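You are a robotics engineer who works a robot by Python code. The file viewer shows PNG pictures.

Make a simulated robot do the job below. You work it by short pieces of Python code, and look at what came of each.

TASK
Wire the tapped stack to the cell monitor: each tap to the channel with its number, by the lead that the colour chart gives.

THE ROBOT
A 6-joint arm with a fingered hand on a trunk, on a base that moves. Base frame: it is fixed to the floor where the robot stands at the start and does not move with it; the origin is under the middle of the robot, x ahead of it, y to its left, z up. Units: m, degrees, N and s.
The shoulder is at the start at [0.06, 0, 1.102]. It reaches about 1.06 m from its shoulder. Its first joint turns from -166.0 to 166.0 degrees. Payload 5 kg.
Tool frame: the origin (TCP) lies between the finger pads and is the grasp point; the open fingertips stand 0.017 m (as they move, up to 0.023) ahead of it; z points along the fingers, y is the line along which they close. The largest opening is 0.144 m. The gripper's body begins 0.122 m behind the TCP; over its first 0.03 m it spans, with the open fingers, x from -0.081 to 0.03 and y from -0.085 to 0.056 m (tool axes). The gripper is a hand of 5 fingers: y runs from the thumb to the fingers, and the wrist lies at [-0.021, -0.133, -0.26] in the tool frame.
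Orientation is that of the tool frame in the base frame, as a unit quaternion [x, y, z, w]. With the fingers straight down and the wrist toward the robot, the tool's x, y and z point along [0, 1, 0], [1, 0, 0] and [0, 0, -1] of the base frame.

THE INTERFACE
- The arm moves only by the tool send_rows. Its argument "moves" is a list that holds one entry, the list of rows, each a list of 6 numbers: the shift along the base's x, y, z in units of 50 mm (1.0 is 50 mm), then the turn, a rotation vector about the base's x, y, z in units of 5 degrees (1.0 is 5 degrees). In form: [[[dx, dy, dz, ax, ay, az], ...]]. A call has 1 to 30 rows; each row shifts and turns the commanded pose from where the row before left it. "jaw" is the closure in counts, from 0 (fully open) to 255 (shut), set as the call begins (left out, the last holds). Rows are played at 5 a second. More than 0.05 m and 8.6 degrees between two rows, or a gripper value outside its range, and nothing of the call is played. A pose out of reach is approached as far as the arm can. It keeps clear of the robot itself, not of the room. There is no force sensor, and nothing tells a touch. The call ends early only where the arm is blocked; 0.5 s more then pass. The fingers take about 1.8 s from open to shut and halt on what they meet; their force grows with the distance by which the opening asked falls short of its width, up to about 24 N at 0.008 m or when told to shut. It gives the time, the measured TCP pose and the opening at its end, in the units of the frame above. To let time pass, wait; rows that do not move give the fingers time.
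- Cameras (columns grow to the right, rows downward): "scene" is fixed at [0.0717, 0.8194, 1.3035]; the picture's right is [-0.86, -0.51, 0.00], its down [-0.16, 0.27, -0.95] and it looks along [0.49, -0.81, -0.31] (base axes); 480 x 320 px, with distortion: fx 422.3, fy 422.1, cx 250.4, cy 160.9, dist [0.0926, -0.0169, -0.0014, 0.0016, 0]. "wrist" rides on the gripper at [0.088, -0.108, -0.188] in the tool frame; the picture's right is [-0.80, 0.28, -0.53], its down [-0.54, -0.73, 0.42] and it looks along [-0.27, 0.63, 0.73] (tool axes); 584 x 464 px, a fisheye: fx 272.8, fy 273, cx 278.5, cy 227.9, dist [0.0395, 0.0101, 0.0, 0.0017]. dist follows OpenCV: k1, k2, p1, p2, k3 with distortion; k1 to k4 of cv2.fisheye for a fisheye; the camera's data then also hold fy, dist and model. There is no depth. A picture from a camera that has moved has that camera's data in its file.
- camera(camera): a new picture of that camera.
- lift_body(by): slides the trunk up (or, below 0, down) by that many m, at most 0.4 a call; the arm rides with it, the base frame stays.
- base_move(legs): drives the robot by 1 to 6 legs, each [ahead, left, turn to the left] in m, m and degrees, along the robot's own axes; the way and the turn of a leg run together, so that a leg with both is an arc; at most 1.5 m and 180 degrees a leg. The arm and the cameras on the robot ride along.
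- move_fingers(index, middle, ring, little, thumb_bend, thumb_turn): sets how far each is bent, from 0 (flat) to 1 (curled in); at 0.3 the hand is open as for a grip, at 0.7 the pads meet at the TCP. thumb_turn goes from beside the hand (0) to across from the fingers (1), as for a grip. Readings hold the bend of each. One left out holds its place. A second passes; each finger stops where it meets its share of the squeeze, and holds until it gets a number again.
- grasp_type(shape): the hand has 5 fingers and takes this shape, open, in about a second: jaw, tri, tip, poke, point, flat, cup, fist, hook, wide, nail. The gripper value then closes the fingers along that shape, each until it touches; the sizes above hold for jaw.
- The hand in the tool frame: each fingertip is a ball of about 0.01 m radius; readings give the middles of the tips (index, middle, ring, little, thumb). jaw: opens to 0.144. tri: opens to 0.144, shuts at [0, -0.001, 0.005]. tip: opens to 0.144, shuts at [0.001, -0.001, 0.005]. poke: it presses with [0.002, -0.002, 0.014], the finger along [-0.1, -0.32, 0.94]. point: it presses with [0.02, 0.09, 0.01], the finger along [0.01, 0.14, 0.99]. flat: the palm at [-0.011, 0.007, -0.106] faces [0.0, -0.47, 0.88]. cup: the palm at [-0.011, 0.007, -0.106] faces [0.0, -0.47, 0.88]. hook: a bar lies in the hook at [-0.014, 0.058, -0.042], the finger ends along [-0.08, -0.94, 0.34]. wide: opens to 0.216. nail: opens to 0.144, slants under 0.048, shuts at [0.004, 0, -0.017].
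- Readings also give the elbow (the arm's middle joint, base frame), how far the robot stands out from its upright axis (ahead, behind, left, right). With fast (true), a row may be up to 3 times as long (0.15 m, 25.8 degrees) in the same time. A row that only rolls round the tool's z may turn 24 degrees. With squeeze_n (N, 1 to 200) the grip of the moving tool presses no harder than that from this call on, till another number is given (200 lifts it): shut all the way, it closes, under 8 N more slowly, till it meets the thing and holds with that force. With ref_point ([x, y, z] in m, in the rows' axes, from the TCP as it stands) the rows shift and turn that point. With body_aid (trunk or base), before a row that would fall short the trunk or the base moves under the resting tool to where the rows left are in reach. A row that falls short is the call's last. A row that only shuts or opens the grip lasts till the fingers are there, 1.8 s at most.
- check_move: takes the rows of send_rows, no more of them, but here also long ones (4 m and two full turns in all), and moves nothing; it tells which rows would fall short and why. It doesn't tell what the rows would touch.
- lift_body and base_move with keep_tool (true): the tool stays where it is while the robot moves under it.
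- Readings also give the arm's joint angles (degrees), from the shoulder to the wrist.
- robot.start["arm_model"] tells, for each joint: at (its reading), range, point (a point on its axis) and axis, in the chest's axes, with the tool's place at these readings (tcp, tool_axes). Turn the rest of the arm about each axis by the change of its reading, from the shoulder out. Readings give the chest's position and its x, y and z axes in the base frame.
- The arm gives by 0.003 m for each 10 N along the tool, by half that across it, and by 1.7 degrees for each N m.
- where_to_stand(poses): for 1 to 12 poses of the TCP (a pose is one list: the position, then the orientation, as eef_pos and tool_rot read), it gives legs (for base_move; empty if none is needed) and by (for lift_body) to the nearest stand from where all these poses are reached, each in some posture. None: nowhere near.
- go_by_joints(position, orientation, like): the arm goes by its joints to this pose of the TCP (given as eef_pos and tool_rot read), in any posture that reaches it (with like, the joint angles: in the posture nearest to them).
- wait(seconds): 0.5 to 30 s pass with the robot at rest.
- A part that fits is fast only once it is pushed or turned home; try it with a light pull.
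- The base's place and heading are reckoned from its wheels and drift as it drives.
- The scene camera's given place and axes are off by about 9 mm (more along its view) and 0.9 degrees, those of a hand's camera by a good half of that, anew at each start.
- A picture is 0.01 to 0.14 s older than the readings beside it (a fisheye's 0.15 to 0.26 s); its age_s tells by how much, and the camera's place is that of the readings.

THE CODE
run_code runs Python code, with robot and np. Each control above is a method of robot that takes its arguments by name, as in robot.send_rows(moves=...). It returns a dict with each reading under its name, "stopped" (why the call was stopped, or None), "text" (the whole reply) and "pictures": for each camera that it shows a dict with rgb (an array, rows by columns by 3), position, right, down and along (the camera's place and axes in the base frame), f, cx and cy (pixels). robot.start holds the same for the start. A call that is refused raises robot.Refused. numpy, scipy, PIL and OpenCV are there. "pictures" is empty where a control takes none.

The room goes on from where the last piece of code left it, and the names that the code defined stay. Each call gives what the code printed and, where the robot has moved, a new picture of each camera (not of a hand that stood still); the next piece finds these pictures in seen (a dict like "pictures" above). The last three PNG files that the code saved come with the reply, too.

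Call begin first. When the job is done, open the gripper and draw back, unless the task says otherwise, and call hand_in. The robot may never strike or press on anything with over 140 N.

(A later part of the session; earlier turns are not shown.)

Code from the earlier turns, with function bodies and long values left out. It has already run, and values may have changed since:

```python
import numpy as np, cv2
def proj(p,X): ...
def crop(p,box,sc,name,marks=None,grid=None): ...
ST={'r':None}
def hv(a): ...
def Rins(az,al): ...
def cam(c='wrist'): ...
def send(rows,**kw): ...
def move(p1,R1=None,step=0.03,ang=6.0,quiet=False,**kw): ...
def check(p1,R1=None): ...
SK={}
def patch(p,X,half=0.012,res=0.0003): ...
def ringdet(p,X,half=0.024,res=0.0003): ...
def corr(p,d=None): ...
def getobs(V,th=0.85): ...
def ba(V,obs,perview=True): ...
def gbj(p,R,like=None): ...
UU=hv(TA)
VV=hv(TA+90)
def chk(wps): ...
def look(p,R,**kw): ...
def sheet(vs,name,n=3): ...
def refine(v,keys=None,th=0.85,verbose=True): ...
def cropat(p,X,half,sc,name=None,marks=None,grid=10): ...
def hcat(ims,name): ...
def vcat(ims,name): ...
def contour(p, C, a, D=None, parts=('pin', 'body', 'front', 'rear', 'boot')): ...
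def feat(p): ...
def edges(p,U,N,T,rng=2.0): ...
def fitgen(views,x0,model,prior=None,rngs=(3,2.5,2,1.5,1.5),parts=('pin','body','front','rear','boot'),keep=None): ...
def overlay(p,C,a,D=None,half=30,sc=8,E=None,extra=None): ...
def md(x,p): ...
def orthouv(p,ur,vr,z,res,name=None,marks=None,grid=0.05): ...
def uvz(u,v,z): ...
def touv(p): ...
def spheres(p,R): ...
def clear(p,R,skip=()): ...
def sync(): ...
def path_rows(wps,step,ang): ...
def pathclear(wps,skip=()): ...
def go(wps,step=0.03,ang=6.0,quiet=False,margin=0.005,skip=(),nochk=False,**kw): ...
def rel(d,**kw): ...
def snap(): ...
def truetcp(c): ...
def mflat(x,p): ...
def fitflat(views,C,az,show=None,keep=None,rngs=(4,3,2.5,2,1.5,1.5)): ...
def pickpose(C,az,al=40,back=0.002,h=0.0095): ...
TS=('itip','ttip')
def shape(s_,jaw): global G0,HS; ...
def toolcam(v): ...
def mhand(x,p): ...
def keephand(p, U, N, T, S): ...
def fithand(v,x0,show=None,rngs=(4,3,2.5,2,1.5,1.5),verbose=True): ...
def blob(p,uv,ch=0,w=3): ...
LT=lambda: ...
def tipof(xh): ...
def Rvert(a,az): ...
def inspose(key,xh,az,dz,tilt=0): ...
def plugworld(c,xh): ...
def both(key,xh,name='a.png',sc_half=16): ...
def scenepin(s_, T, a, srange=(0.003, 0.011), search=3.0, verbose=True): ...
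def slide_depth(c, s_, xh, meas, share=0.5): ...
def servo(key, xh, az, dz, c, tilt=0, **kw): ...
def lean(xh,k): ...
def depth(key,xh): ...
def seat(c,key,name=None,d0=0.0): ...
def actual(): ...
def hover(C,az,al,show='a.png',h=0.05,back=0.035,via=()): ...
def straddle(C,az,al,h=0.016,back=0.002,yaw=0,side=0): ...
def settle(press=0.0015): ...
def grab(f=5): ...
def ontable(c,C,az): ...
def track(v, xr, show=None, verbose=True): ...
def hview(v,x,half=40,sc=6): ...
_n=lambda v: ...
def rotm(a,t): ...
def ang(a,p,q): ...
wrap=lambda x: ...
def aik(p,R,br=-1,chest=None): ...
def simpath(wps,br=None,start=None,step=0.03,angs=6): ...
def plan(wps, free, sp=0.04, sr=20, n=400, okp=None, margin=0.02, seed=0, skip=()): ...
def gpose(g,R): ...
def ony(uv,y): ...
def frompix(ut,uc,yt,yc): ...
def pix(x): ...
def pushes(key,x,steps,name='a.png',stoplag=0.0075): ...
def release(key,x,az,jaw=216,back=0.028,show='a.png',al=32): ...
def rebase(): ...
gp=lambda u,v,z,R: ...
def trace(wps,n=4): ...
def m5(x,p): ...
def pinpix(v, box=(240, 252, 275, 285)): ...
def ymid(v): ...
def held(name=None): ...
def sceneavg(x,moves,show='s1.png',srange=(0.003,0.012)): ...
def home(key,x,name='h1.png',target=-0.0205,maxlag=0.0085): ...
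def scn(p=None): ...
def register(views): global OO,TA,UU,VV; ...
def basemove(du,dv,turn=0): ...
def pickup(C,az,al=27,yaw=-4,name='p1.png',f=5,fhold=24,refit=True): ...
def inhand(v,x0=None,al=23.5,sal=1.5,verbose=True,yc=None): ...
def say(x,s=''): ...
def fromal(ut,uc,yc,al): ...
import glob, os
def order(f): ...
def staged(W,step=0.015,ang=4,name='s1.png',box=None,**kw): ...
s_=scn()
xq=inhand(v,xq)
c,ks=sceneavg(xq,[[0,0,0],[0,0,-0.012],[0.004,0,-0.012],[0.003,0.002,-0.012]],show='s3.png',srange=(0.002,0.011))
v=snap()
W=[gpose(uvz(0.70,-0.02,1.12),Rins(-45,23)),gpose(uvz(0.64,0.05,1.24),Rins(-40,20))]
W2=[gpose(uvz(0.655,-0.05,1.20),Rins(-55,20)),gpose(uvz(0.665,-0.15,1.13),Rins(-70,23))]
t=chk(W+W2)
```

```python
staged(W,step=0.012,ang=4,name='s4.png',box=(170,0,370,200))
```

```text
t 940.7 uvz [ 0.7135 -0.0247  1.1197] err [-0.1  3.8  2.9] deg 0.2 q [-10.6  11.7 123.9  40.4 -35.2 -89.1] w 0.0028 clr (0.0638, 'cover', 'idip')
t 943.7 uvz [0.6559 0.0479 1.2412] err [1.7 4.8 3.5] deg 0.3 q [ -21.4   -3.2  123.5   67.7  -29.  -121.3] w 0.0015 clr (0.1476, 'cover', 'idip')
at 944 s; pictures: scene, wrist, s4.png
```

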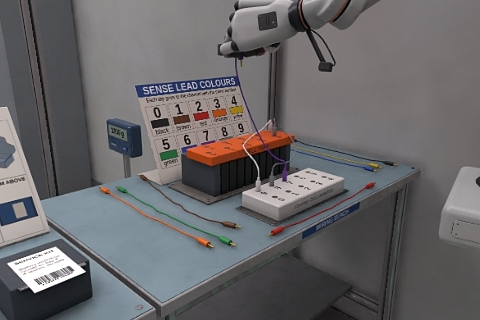

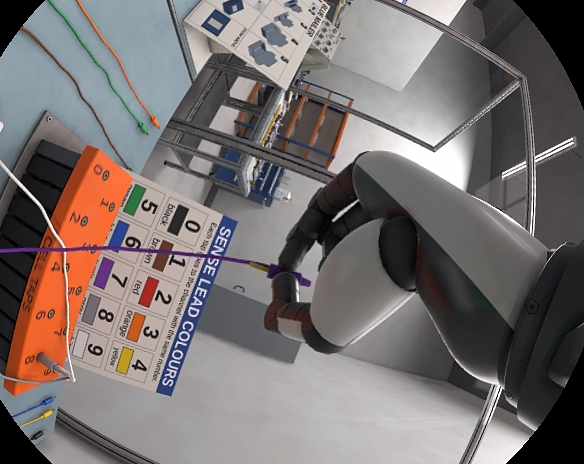

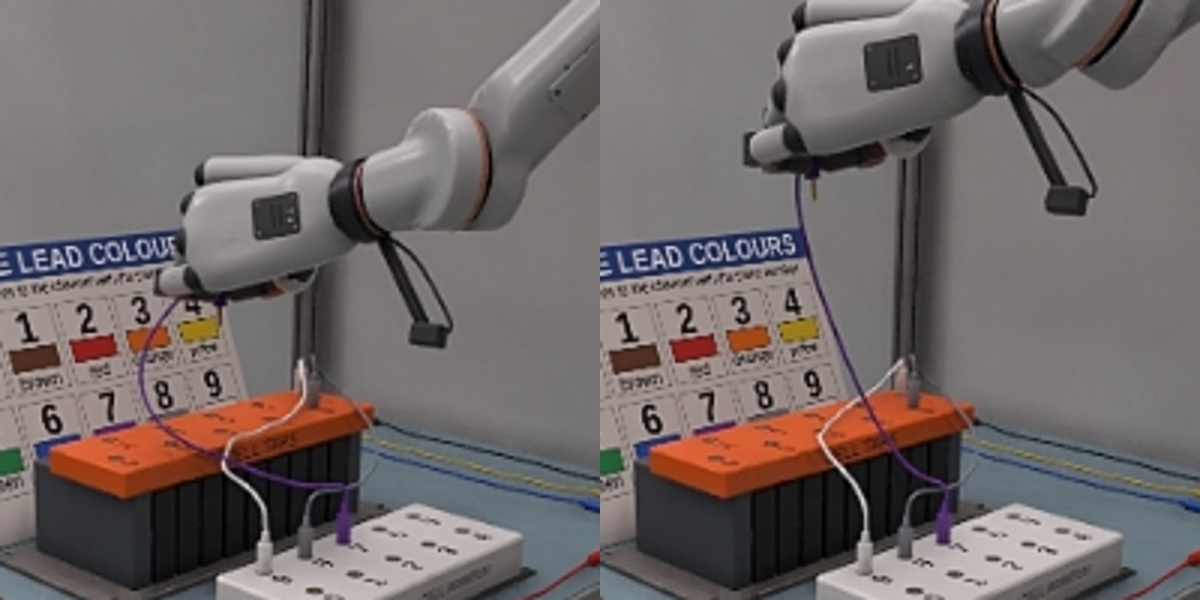

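```python
v=snap(); xq2=inhand(v,xq); print(ST['r']['fingertips'][0],ST['r']['fingertips'][4],ST['r']['bend'])
c=refine(v); s_=scn(); T,a=plugworld(c,xq2); meas=scenepin(s_,T,a,(0.002,0.011))
hcat([hview(v,xq2,sc=8),cropat(s_,T,14,22,None,marks=proj(s_,np.array([T,T-a*0.017])),grid=5)],'i2.png')
```

```text
plug C [ 2.8 -2.3 -9.1] alpha 23.5 yaw -1.4 tip [31.2 -3.   3.2] r -8.9 px [[249.1, 263.4], [283.6, 274.8]] res 0.22 w 0.0015
[0.0061, 0.0105, -0.0143] [0.0034, -0.015, -0.017] [0.74, 1.0, 1.0, 1.0, 0.54, 1.0]
refine 5 rms 0.05 [-0.3 -0.5 -0.7] [ 0.01 -0.04  0.12]
scene pin offset px: colour 0.90 (5.4) lum 1.10 (-10.5)
at 944 s; pictures: scene, wrist, i2.png
```

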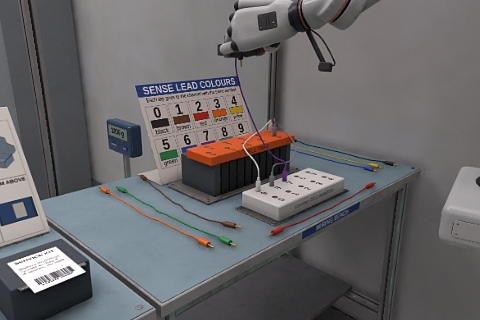

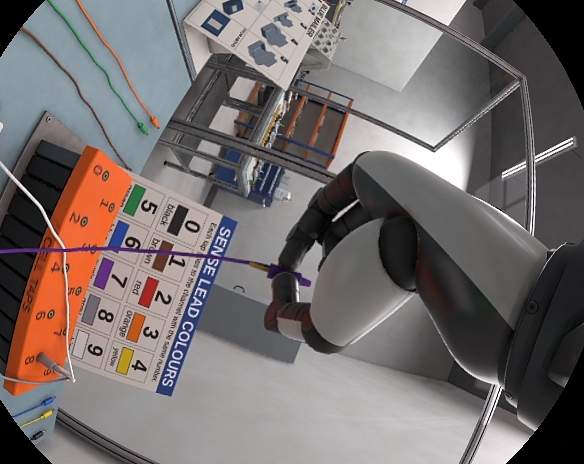

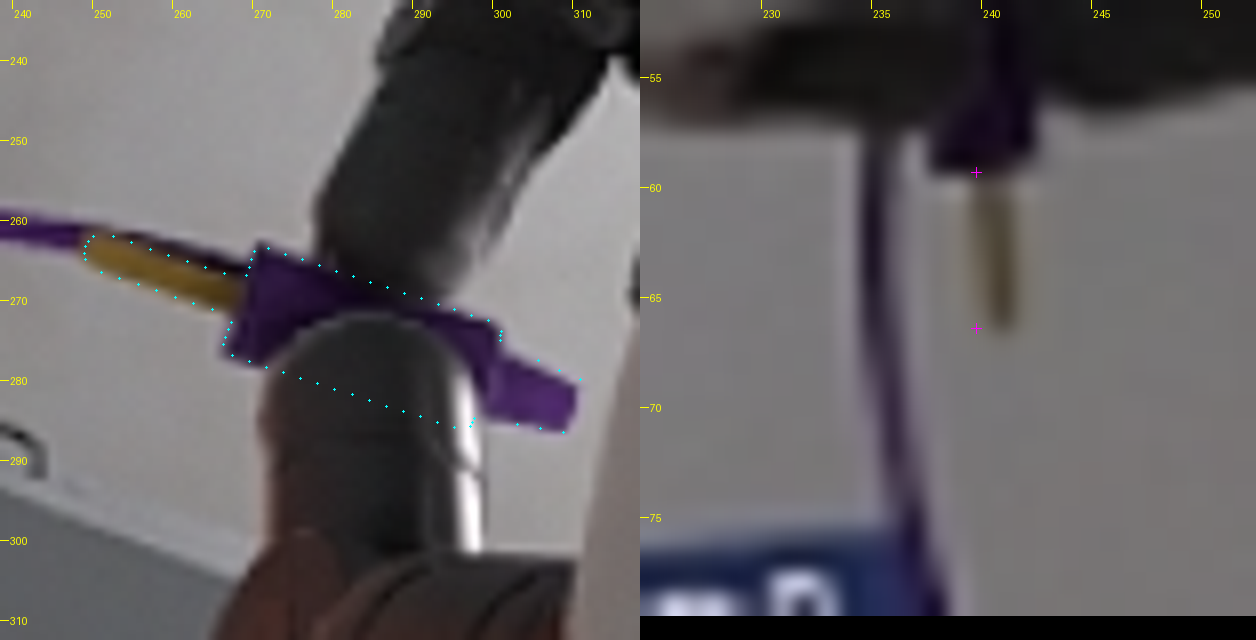

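```python
xq=slide_depth(c,s_,xq2,meas,share=0.4)
staged(W2,step=0.012,ang=4,name='s5.png',box=(170,0,370,200))
v=snap(); xq2=inhand(v,xq,al=20)
```

```text
depth shift -4.3 mm -> C [  3.1  -3.1 -10.6] alpha 19.4 yaw -3.7 tip [32.3 -5.1 -0.3]
t 946.7 uvz [ 0.668  -0.0568  1.2002] err [1.1 3.9 2.5] deg 0.1 q [ -15.6    0.1  126.4   72.9  -40.4 -115. ] w 0.0015 clr (0.2128, 'cover', 'idip')
t 949.3 uvz [ 0.6743 -0.1589  1.1284] err [0.8 4.8 1.6] deg 0.6 q [  -8.3    8.   127.1   75.6  -48.7 -104.7] w 0.0008 clr (0.1426, 'cover', 'idip')
Traceback (most recent call last):
  File "code135", line 2, in <module>
    staged(W2,step=0.012,ang=4,name='s5.png',box=(170,0,370,200))
    ~~~~~~^^^^^^^^^^^^^^^^^^^^^^^^^^^^^^^^^^^^^^^^^^^^^^^^^^^^^^^
  File "code112", line 4, in staged
    go([w],step=step,ang=ang,skip=TS,**kw); held(); s_=scn()
                                            ~~~~^^
  File "code84", line 4, in held
    if w_<0.001: raise RuntimeError('plug lost? width %s'%w_)
                 ^^^^^^^^^^^^^^^^^^^^^^^^^^^^^^^^^^^^^^^^^^^^
RuntimeError: plug lost? width 0.0008
at 949 s; pictures: scene, wrist
```

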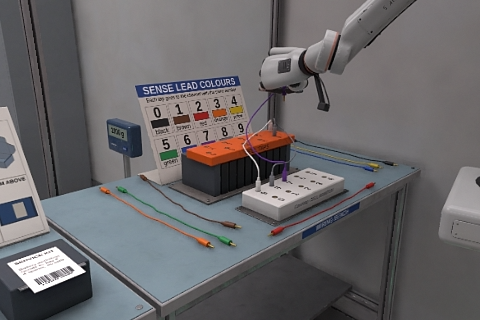

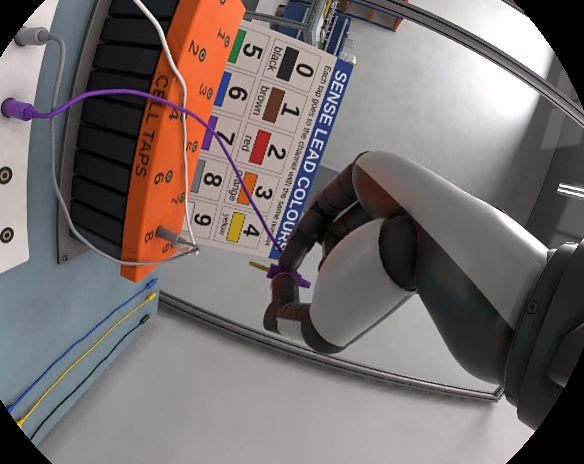

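```python
v=snap(); xq2=inhand(v,xq,al=20); print(ST['r']['fingertips'][0],ST['r']['fingertips'][4],ST['r']['bend'])
c=refine(v); s_=scn(); T,a=plugworld(c,xq2); meas=scenepin(s_,T,a,(0.002,0.011))
hcat([hview(v,xq2,sc=8),cropat(s_,T,14,22,None,marks=proj(s_,np.array([T,T-a*0.017])),grid=5)],'i3.png')
crop(s_,(200,40,340,200),7,'z6.png',grid=20)
```

```text
plug C [ 2.6 -2.6 -9.1] alpha 20.0 yaw -0.9 tip [31.7 -3.1  1.6] r -10.7 px [[249.5, 262.6], [283.7, 275.3]] res 0.25 w 0.0008
[0.0058, 0.0098, -0.0153] [0.0034, -0.015, -0.017] [0.75, 1.0, 1.0, 1.0, 0.54, 1.0]
refine 6 rms 0.05 [-0.3 -0.3 -0.5] [-0.04  0.06 -0.05]
scene pin offset px: colour -0.10 (5.8) lum -0.00 (-10.4)
at 950 s; pictures: scene, wrist, i3.png, z6.png
```

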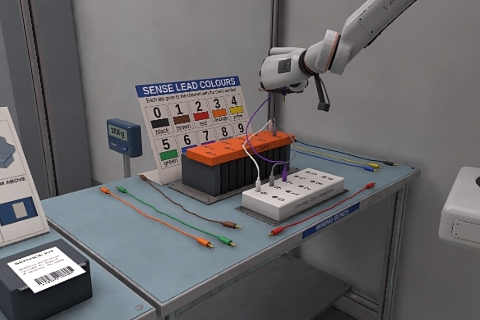

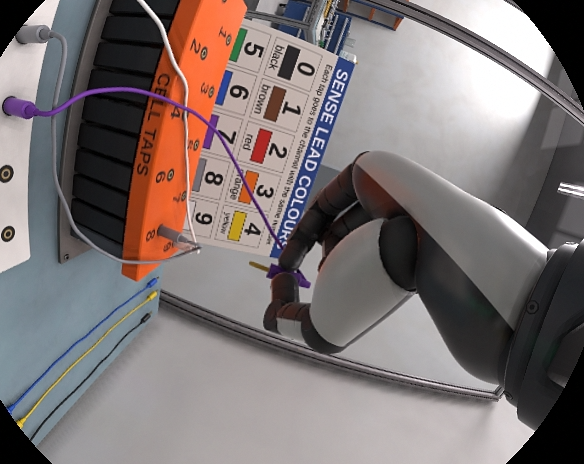

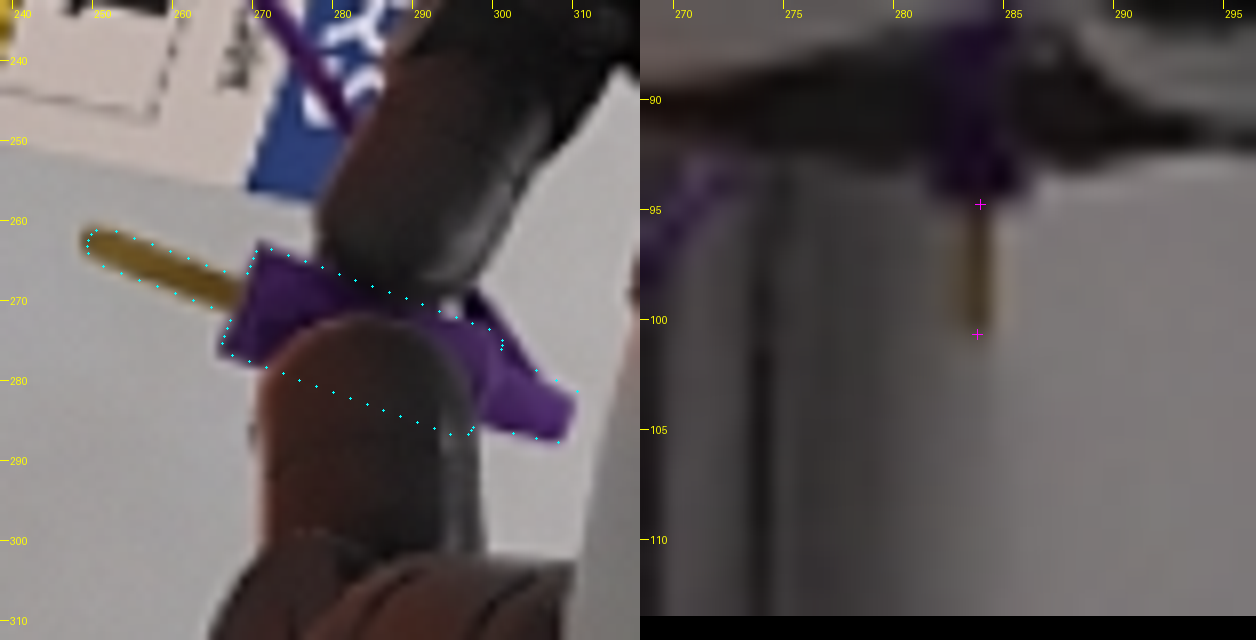

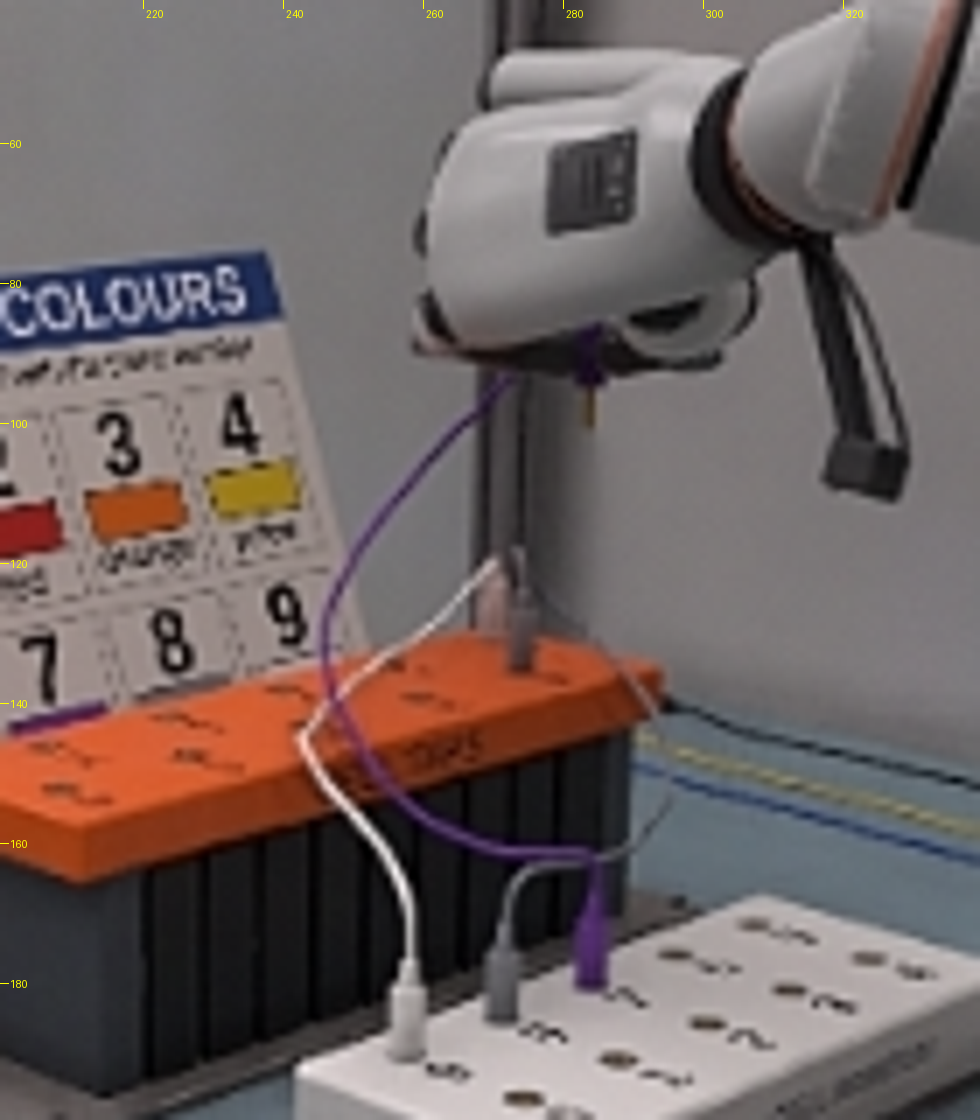

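```python
def held(name=None):
    w_=ST['r']['gripper_width']
    if w_<0.0002: raise RuntimeError('plug lost? width %s'%w_)
xq=xq2
p,R=inspose('T7',xq,-93,0.03)
go([gpose(uvz(0.76,-0.135,1.11),Rins(-90,22)),(p,R)],step=0.012,ang=4,skip=TS)
v=snap(); xq=inhand(v,xq,al=20)
c,s_=both('T7',xq,'b4.png',sc_half=12)
```

```text
t 953.1 uvz [ 0.7807 -0.1573  1.0414] err [1.1 4.5 3. ] deg 0.2 q [ -10.6   43.3   89.6  104.3  -71.9 -106.1] w 0.001 clr (0.0536, 'cover', 'tip_j')
plug C [ 2.  -2.6 -9.2] alpha 20.1 yaw -1.8 tip [31.1 -3.6  1.4] r -10.6 px [[250.0, 263.3], [284.3, 275.6]] res 0.23 w 0.001
refine 3 rms 0.01 [ 0.7 -0.2 -0.5] [0.02 0.1  0.14]
tip-socket uvz mm [-0.02  4.83 32.33] tilt uv deg [-1.1 -0.1] w 0.001
at 954 s; pictures: scene, wrist, b4.png
```

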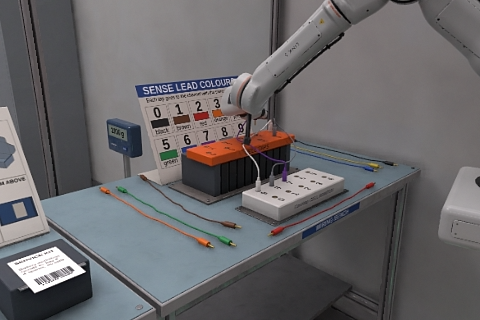

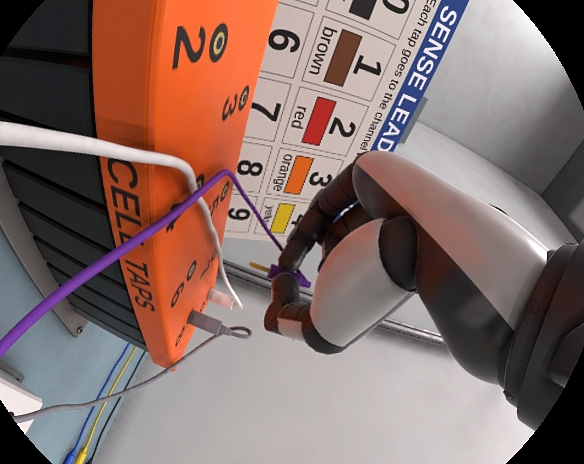

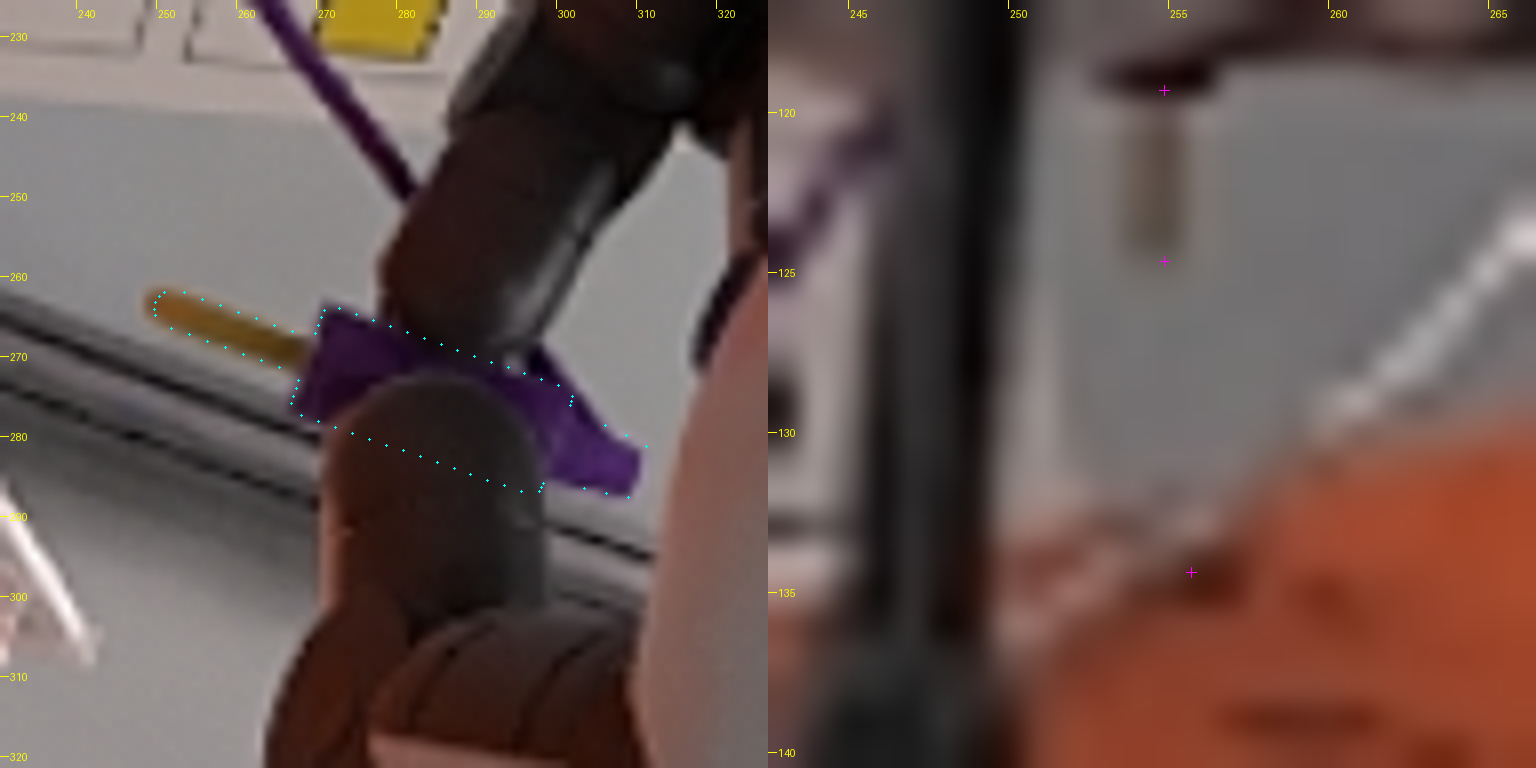

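```python
fs=sorted(glob.glob('/workdir/runs/start0/*'),key=os.path.getmtime); print(fs[-14:])
vA=v; cA=c; sA=s_
crop(c,(170,150,290,350),6,'z7.png',marks=proj(c,np.array([SK['T7'],SK['T7']+[0,0,0.02],SK['T7']-UU*0.01+[0,0,0.02],SK['T7']-UU*0.02+[0,0,0.02]])),grid=20)
```

```text
['/workdir/runs/start0/o1.png', '/workdir/runs/start0/z1.png', '/workdir/runs/start0/f1.png', '/workdir/runs/start0/p2.png', '/workdir/runs/start0/s1.png', '/workdir/runs/start0/z2.png', '/workdir/runs/start0/z3.png', '/workdir/runs/start0/s3.png', '/workdir/runs/start0/s4.png', '/workdir/runs/start0/i2.png', '/workdir/runs/start0/i3.png', '/workdir/runs/start0/z6.png', '/workdir/runs/start0/b4.png', '/workdir/runs/start0/pics']
at 954 s; pictures: z7.png
```

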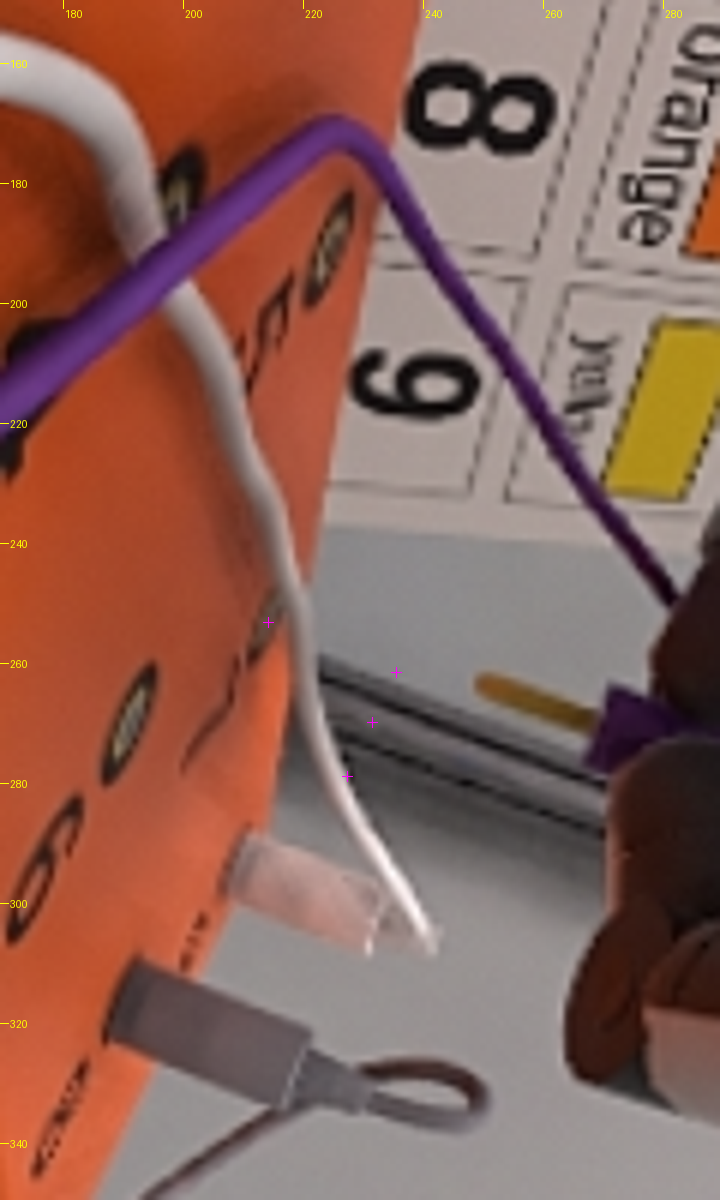

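```python
servo('T7',xq,-93,0.012,c,step=0.008,skip=TS,margin=0)
v=snap(); xq=inhand(v,xq,al=20); c=refine(v)
servo('T7',xq,-93,0.004,c,step=0.004,skip=TS,margin=0)
v=snap(); xq=inhand(v,xq,al=20)
c,s_=both('T7',xq,'b5.png',sc_half=12)
```

```text
t 955.4 uvz [ 0.7816 -0.1611  1.0197] err [2.8 5.3 1.6] deg 0.4 q [ -10.2   45.4   89.7  102.9  -72.5 -102.4] w 0.001 clr (0.0324, 'cover', 'tip_j')
plug C [ 2.  -2.6 -9.2] alpha 20.1 yaw -1.9 tip [31.  -3.7  1.5] r -10.5 px [[250.0, 263.5], [284.4, 275.6]] res 0.31 w 0.001
refine 2 rms 0.02 [ 0.1  0.2 -1. ] [-0.15  0.13  0.02]
t 956.7 uvz [ 0.7813 -0.1622  1.0105] err [2.9 3.3 0.7] deg 0.2 q [ -10.3   46.4   89.6  102.4  -73.3 -100.9] w 0.001 clr (0.024, 'cover', 'tip_j')
plug C [ 2.1 -2.6 -8.9] alpha 20.2 yaw -1.5 tip [31.2 -3.4  1.8] r -10.3 px [[249.8, 263.3], [284.0, 275.7]] res 0.26 w 0.001
refine 1 rms 0.00 [ 0.4  0.  -0. ] [0.   0.02 0.02]
tip-socket uvz mm [ 1.88 -0.64  3.67] tilt uv deg [ 0.5 -0.3] w 0.001
at 958 s; pictures: scene, wrist, b5.png
```

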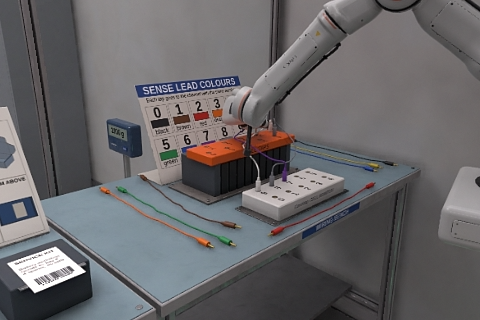

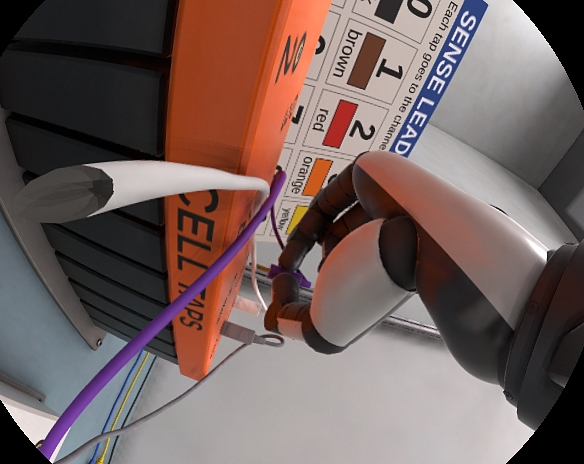

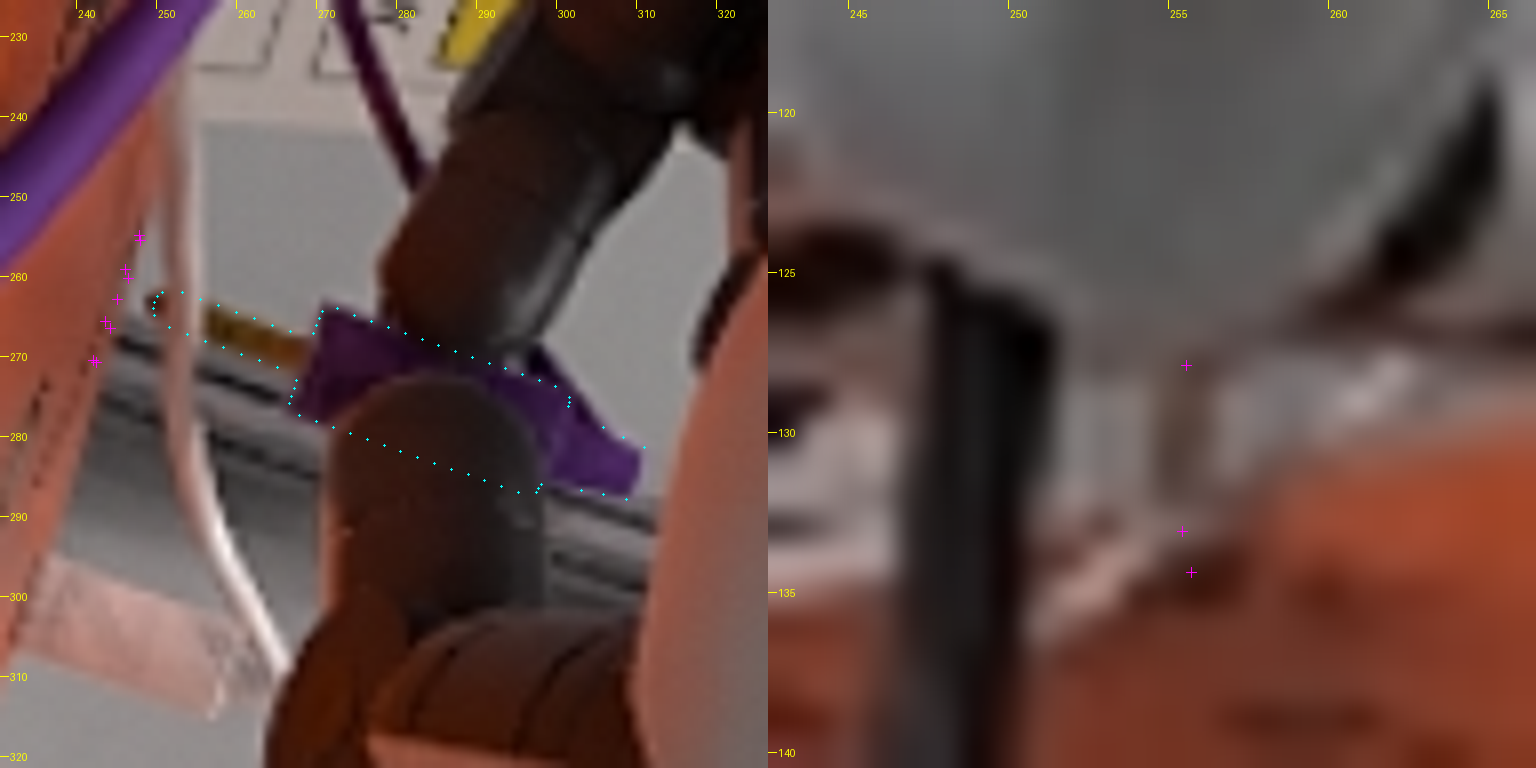

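```python
ims=[crop(c,(205,200,325,340),4,None)]
servo('T7',xq,-93,0.003,c,step=0.004,skip=TS,margin=0)
rel(-UU*0.024+VV*0.008,step=0.005,skip=TS,margin=0); ims.append(crop(corr(snap()),(205,200,325,340),4,None))
rel(UU*0.024-VV*0.008,step=0.006,skip=TS,margin=0)
v=snap(); xq=inhand(v,xq,al=20); c=refine(v); ims.append(crop(c,(205,200,325,340),4,None))
hcat(ims,'z8.png')
T,a=plugworld(c,xq); print(np.round((touv(T)-touv(SK['T7']))*1000,1))
```

```text
t 958.3 uvz [ 0.7787 -0.1605  1.0104] err [2.3 4.7 1.3] deg 0.2 q [ -10.4   46.1   89.9  102.7  -72.9 -101.3] w 0.001 clr (0.0238, 'cover', 'tip_j')
t 959.9 uvz [ 0.7543 -0.1534  1.0105] err [1.7 3.9 1.4] deg 0.3 q [-12.   43.7  94.4 103.4 -74.5 -98.5] w 0.001 clr (0.0238, 'cover', 'tip_j')
t 961.7 uvz [ 0.7797 -0.1608  1.0106] err [3.2 4.2 1.5] deg 0.2 q [ -10.4   46.    90.1  102.4  -72.6 -101.6] w 0.001 clr (0.0238, 'cover', 'tip_j')
plug C [ 2.  -2.6 -9.1] alpha 20.1 yaw -1.4 tip [31.  -3.4  1.5] r -10.5 px [[250.1, 263.2], [284.3, 275.7]] res 0.21 w 0.001
no sockets
[-1.   0.3  4.3]
at 962 s; pictures: scene, wrist, z8.png
```

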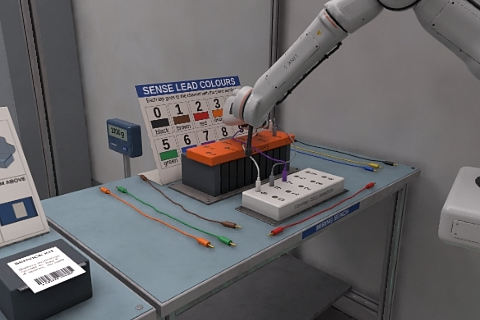

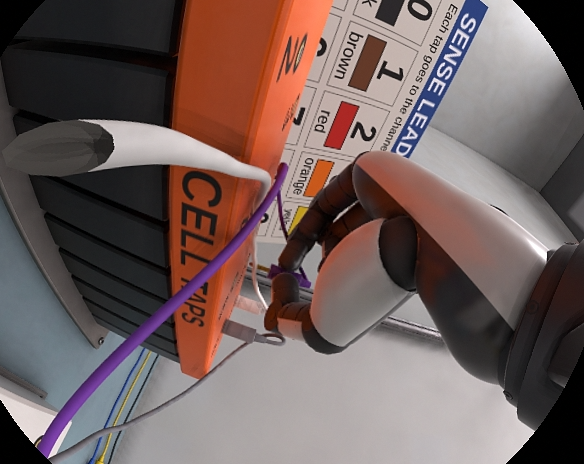

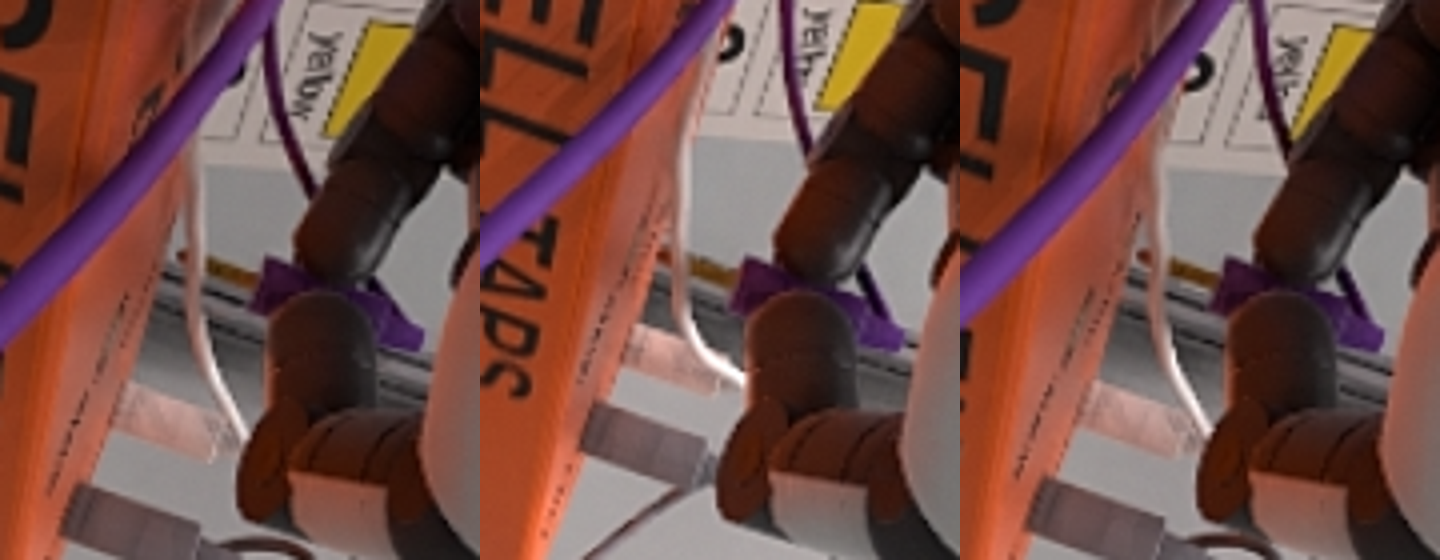

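```python
def tipnow(key,x):
    v=snap(); c=corr(v); T,a=plugworld(c,x); tr=v['tp']+v['tR']@tipof(x)[0]; o=touv(SK[key])
    print('cam',np.round((touv(T)-o)*1000,1),'read',np.round((touv(tr)-o)*1000,1)); return c
rel(UU*0.007,step=0.004,skip=TS,margin=0,quiet=True); rel([0,0,-0.002],step=0.002,skip=TS,margin=0,quiet=True); c=tipnow('T7',xq)
rel(-UU*0.007,step=0.003,skip=TS,margin=0,quiet=True); c=tipnow('T7',xq)
ring=SK['T7']+0.0075*np.array([hv(q) for q in range(0,360,45)])
T,a=plugworld(c,xq); s_=scn()
hcat([overlay(c,T-a*LT(),a,half=48,sc=8,extra=proj(c,np.vstack([SK['T7'],ring]))),cropat(s_,SK['T7']+[0,0,0.01],10,38,None,marks=proj(s_,np.array([SK['T7'],T,T-a*0.017])),grid=5)],'b6.png')
```

```text
cam [ 6.7 -0.   1.7] read [5.6 1.3 0. ]
cam [-1.1 -1.8  1.1] read [-1.7 -0.1  1.8]
at 966 s; pictures: scene, wrist, b6.png
```

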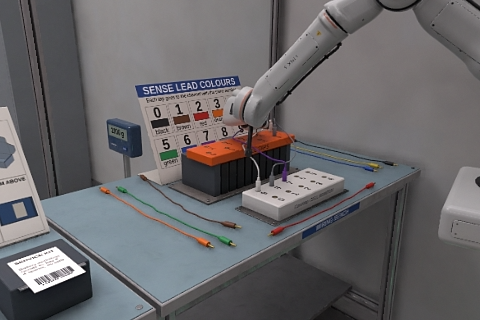

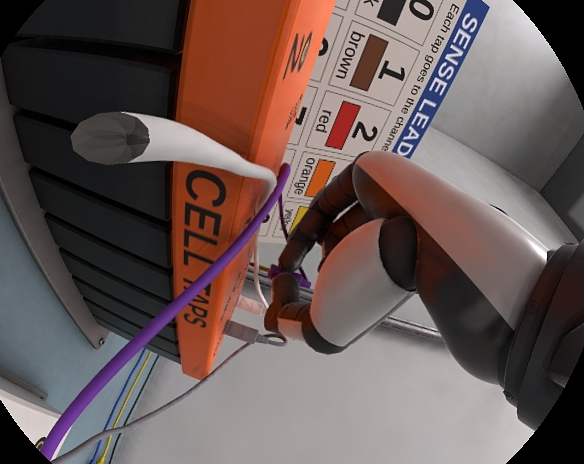

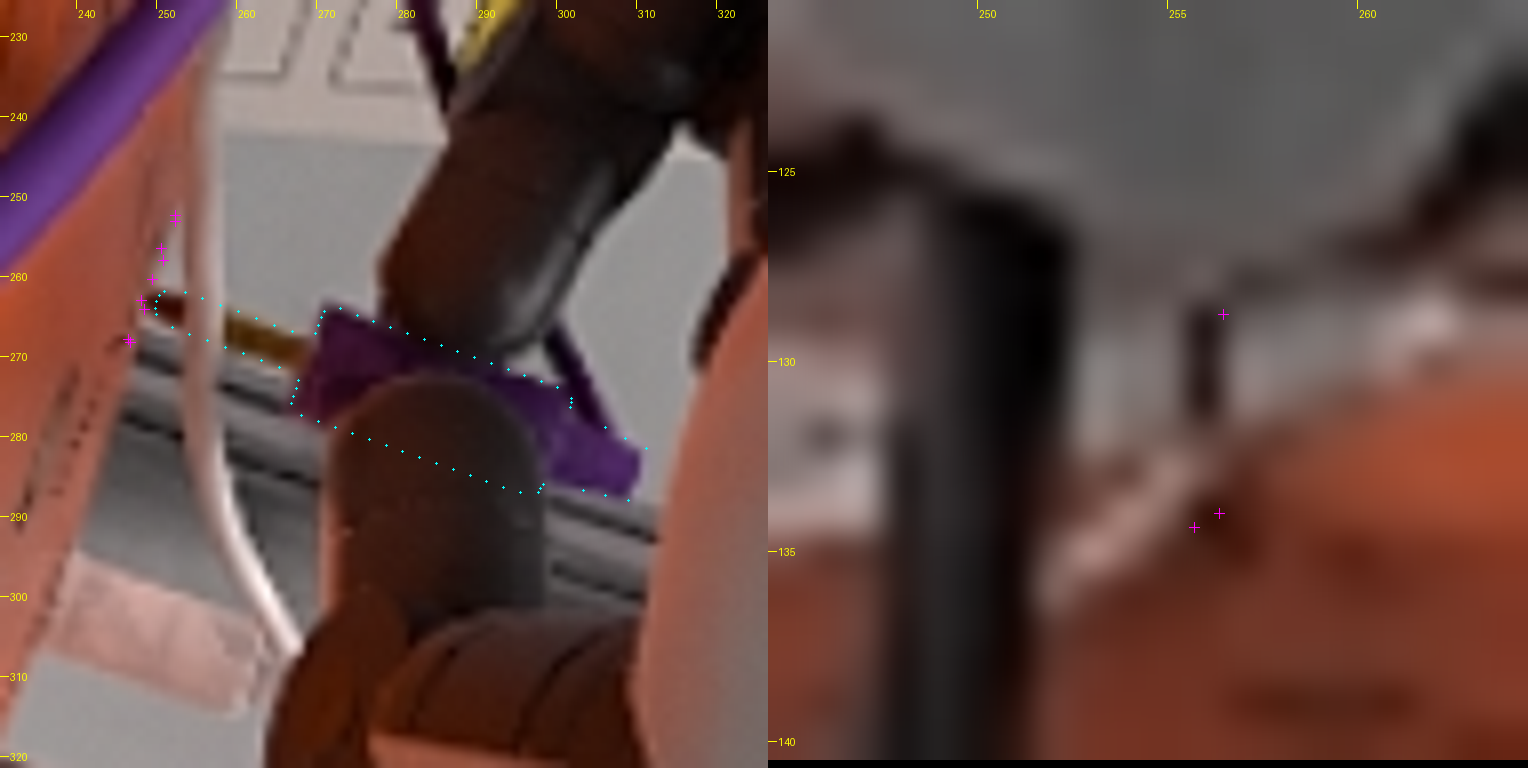

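```python
rel(UU*0.001+VV*0.0007,step=0.003,skip=TS,margin=0,quiet=True)
z=pushes('T7',xq,[.003,.003,.002],'q2.png',stoplag=0.0065)
```

```text
cmd [-2.  -3.1 -3.7] read [ 0.8  1.8 -2.4] cam [-1.1 -0.6 -0.7] 0.0001
cmd [-2.  -3.1 -6.7] read [-0.1  1.1 -4.6] cam [ 0.  -0.2 -4.8] 0.0001
cmd [-2.  -3.1 -8.7] read [-1.2  0.7 -7.9] cam [-0.3  0.9 -6.9] 0.0001
at 971 s; pictures: scene, wrist, q2.png
```

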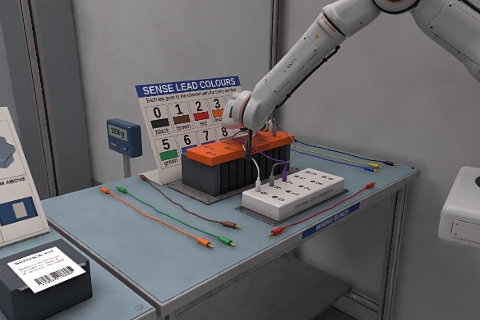

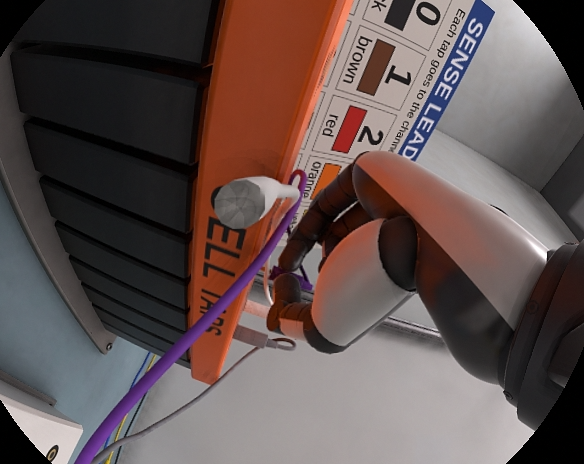

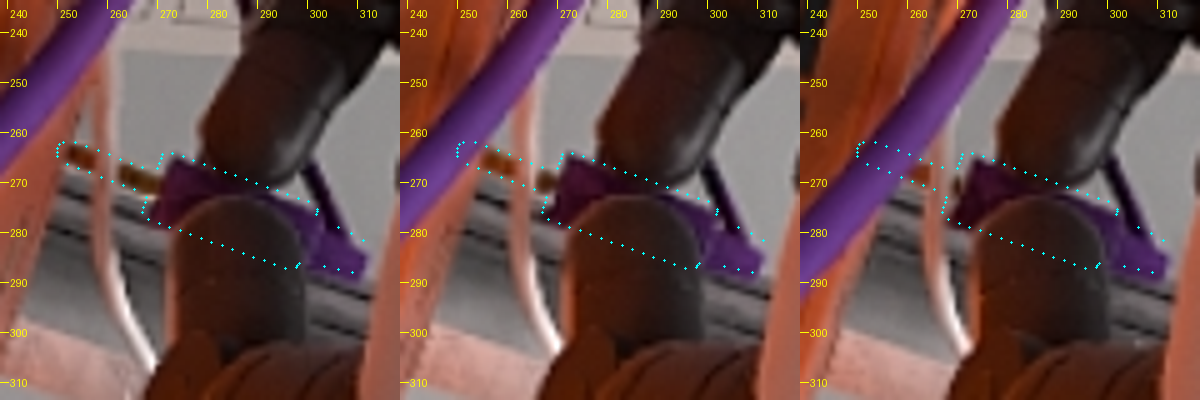

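```python
z=pushes('T7',xq,[.0025,.0025],'q3.png',stoplag=0.0065)
```

```text
cmd [ -2.   -3.1 -11.2] read [-2.1  2.3 -8.3] cam [-2.   0.7 -8.6] 0.0001
cmd [ -2.   -3.1 -13.7] read [-2.   2.3 -8.5] cam [-2.   0.8 -8.8] 0.0001
at 974 s; pictures: scene, wrist, q3.png
```

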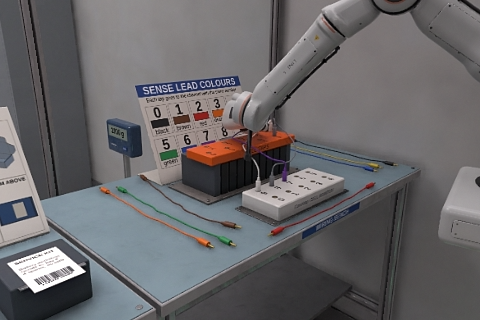

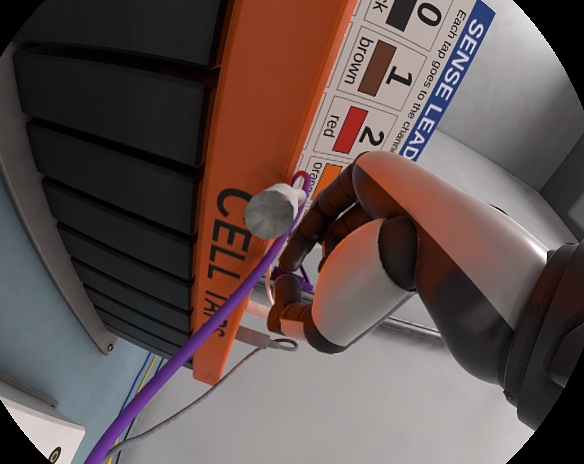

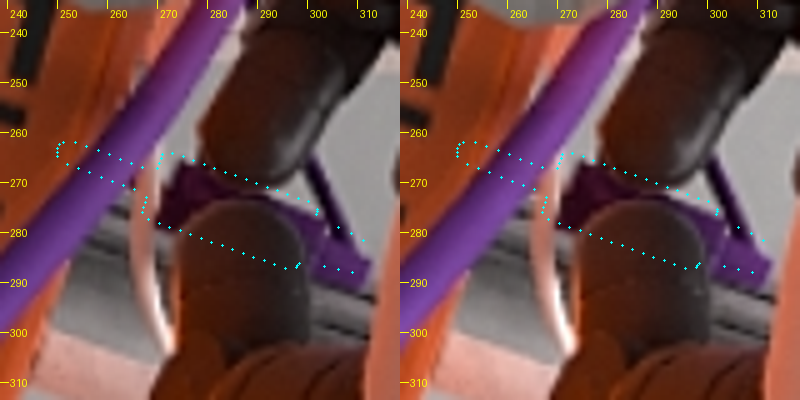

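```python
rel([0,0,0.0035],skip=TS,nochk=True,margin=-0.015,quiet=True)
c0=tipnow('T7',xq)
send([[0]*6]*2,jaw=218); c1=tipnow('T7',xq); s_=scn()
hcat([hview(c0,xq),hview(c1,xq),cropat(s_,SK['T7']+[0,0,0.01],12,20,None,marks=proj(s_,np.array([SK['T7']])),grid=5)],'r2.png')
```

```text
cam [-2.4  0.9 -8.6] read [-2.5  2.3 -8.3]
cam [-0.5  0.  -7.8] read [-1.2  1.5 -8.1]
at 977 s; pictures: scene, wrist, r2.png
```

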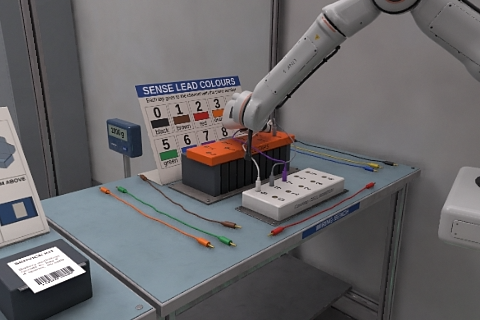

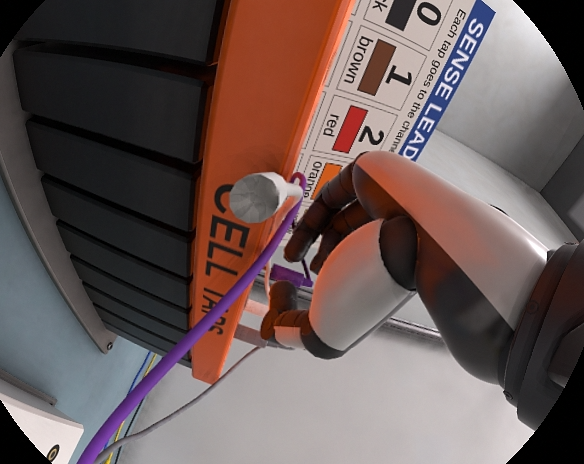

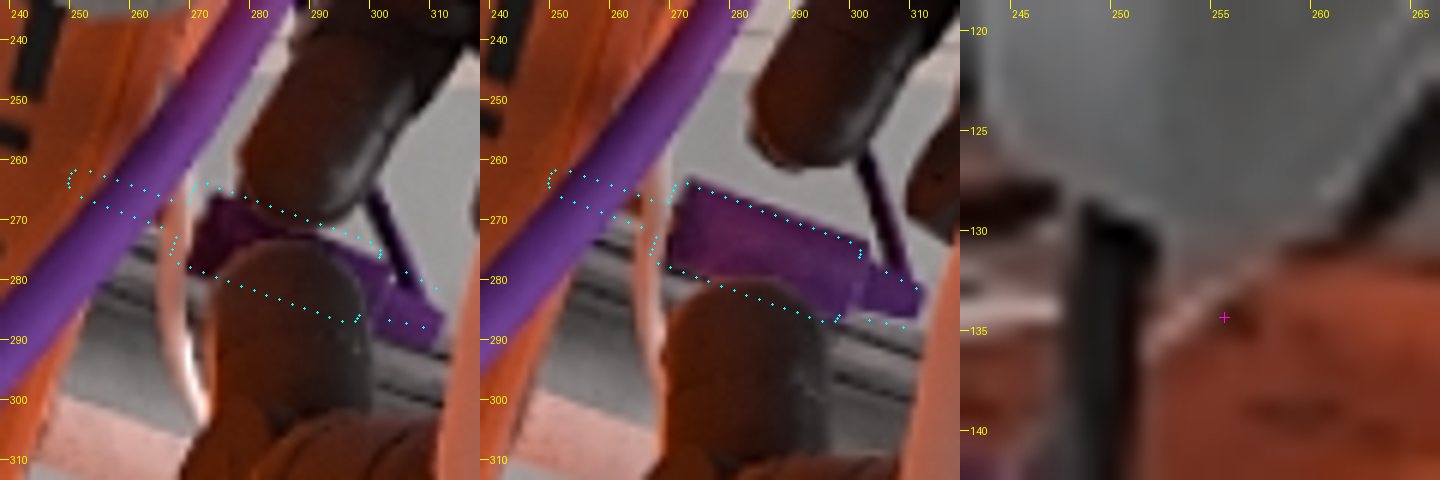

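```python
rel(-hv(-93)*0.012+[0,0,0.004],step=0.004,skip=TS,margin=-0.005,quiet=True)
rel(-hv(-93)*0.012+[0,0,0.02],step=0.006,skip=TS,margin=-0.005,quiet=True)
c0=corr(snap())
rel(-hv(-93)*0.01+[0,0,0.06],step=0.012,skip=TS,margin=0,quiet=True)
c1=refine(snap())
hcat([crop(c_,(140,130,340,370),3.5,None) for c_ in(c0,c1)],'z9.png')
```

```text
refine 5 rms 0.07 [ 0.3  0.8 -0.3] [-0.03  0.06  0.11]
at 982 s; pictures: scene, wrist, z9.png
```

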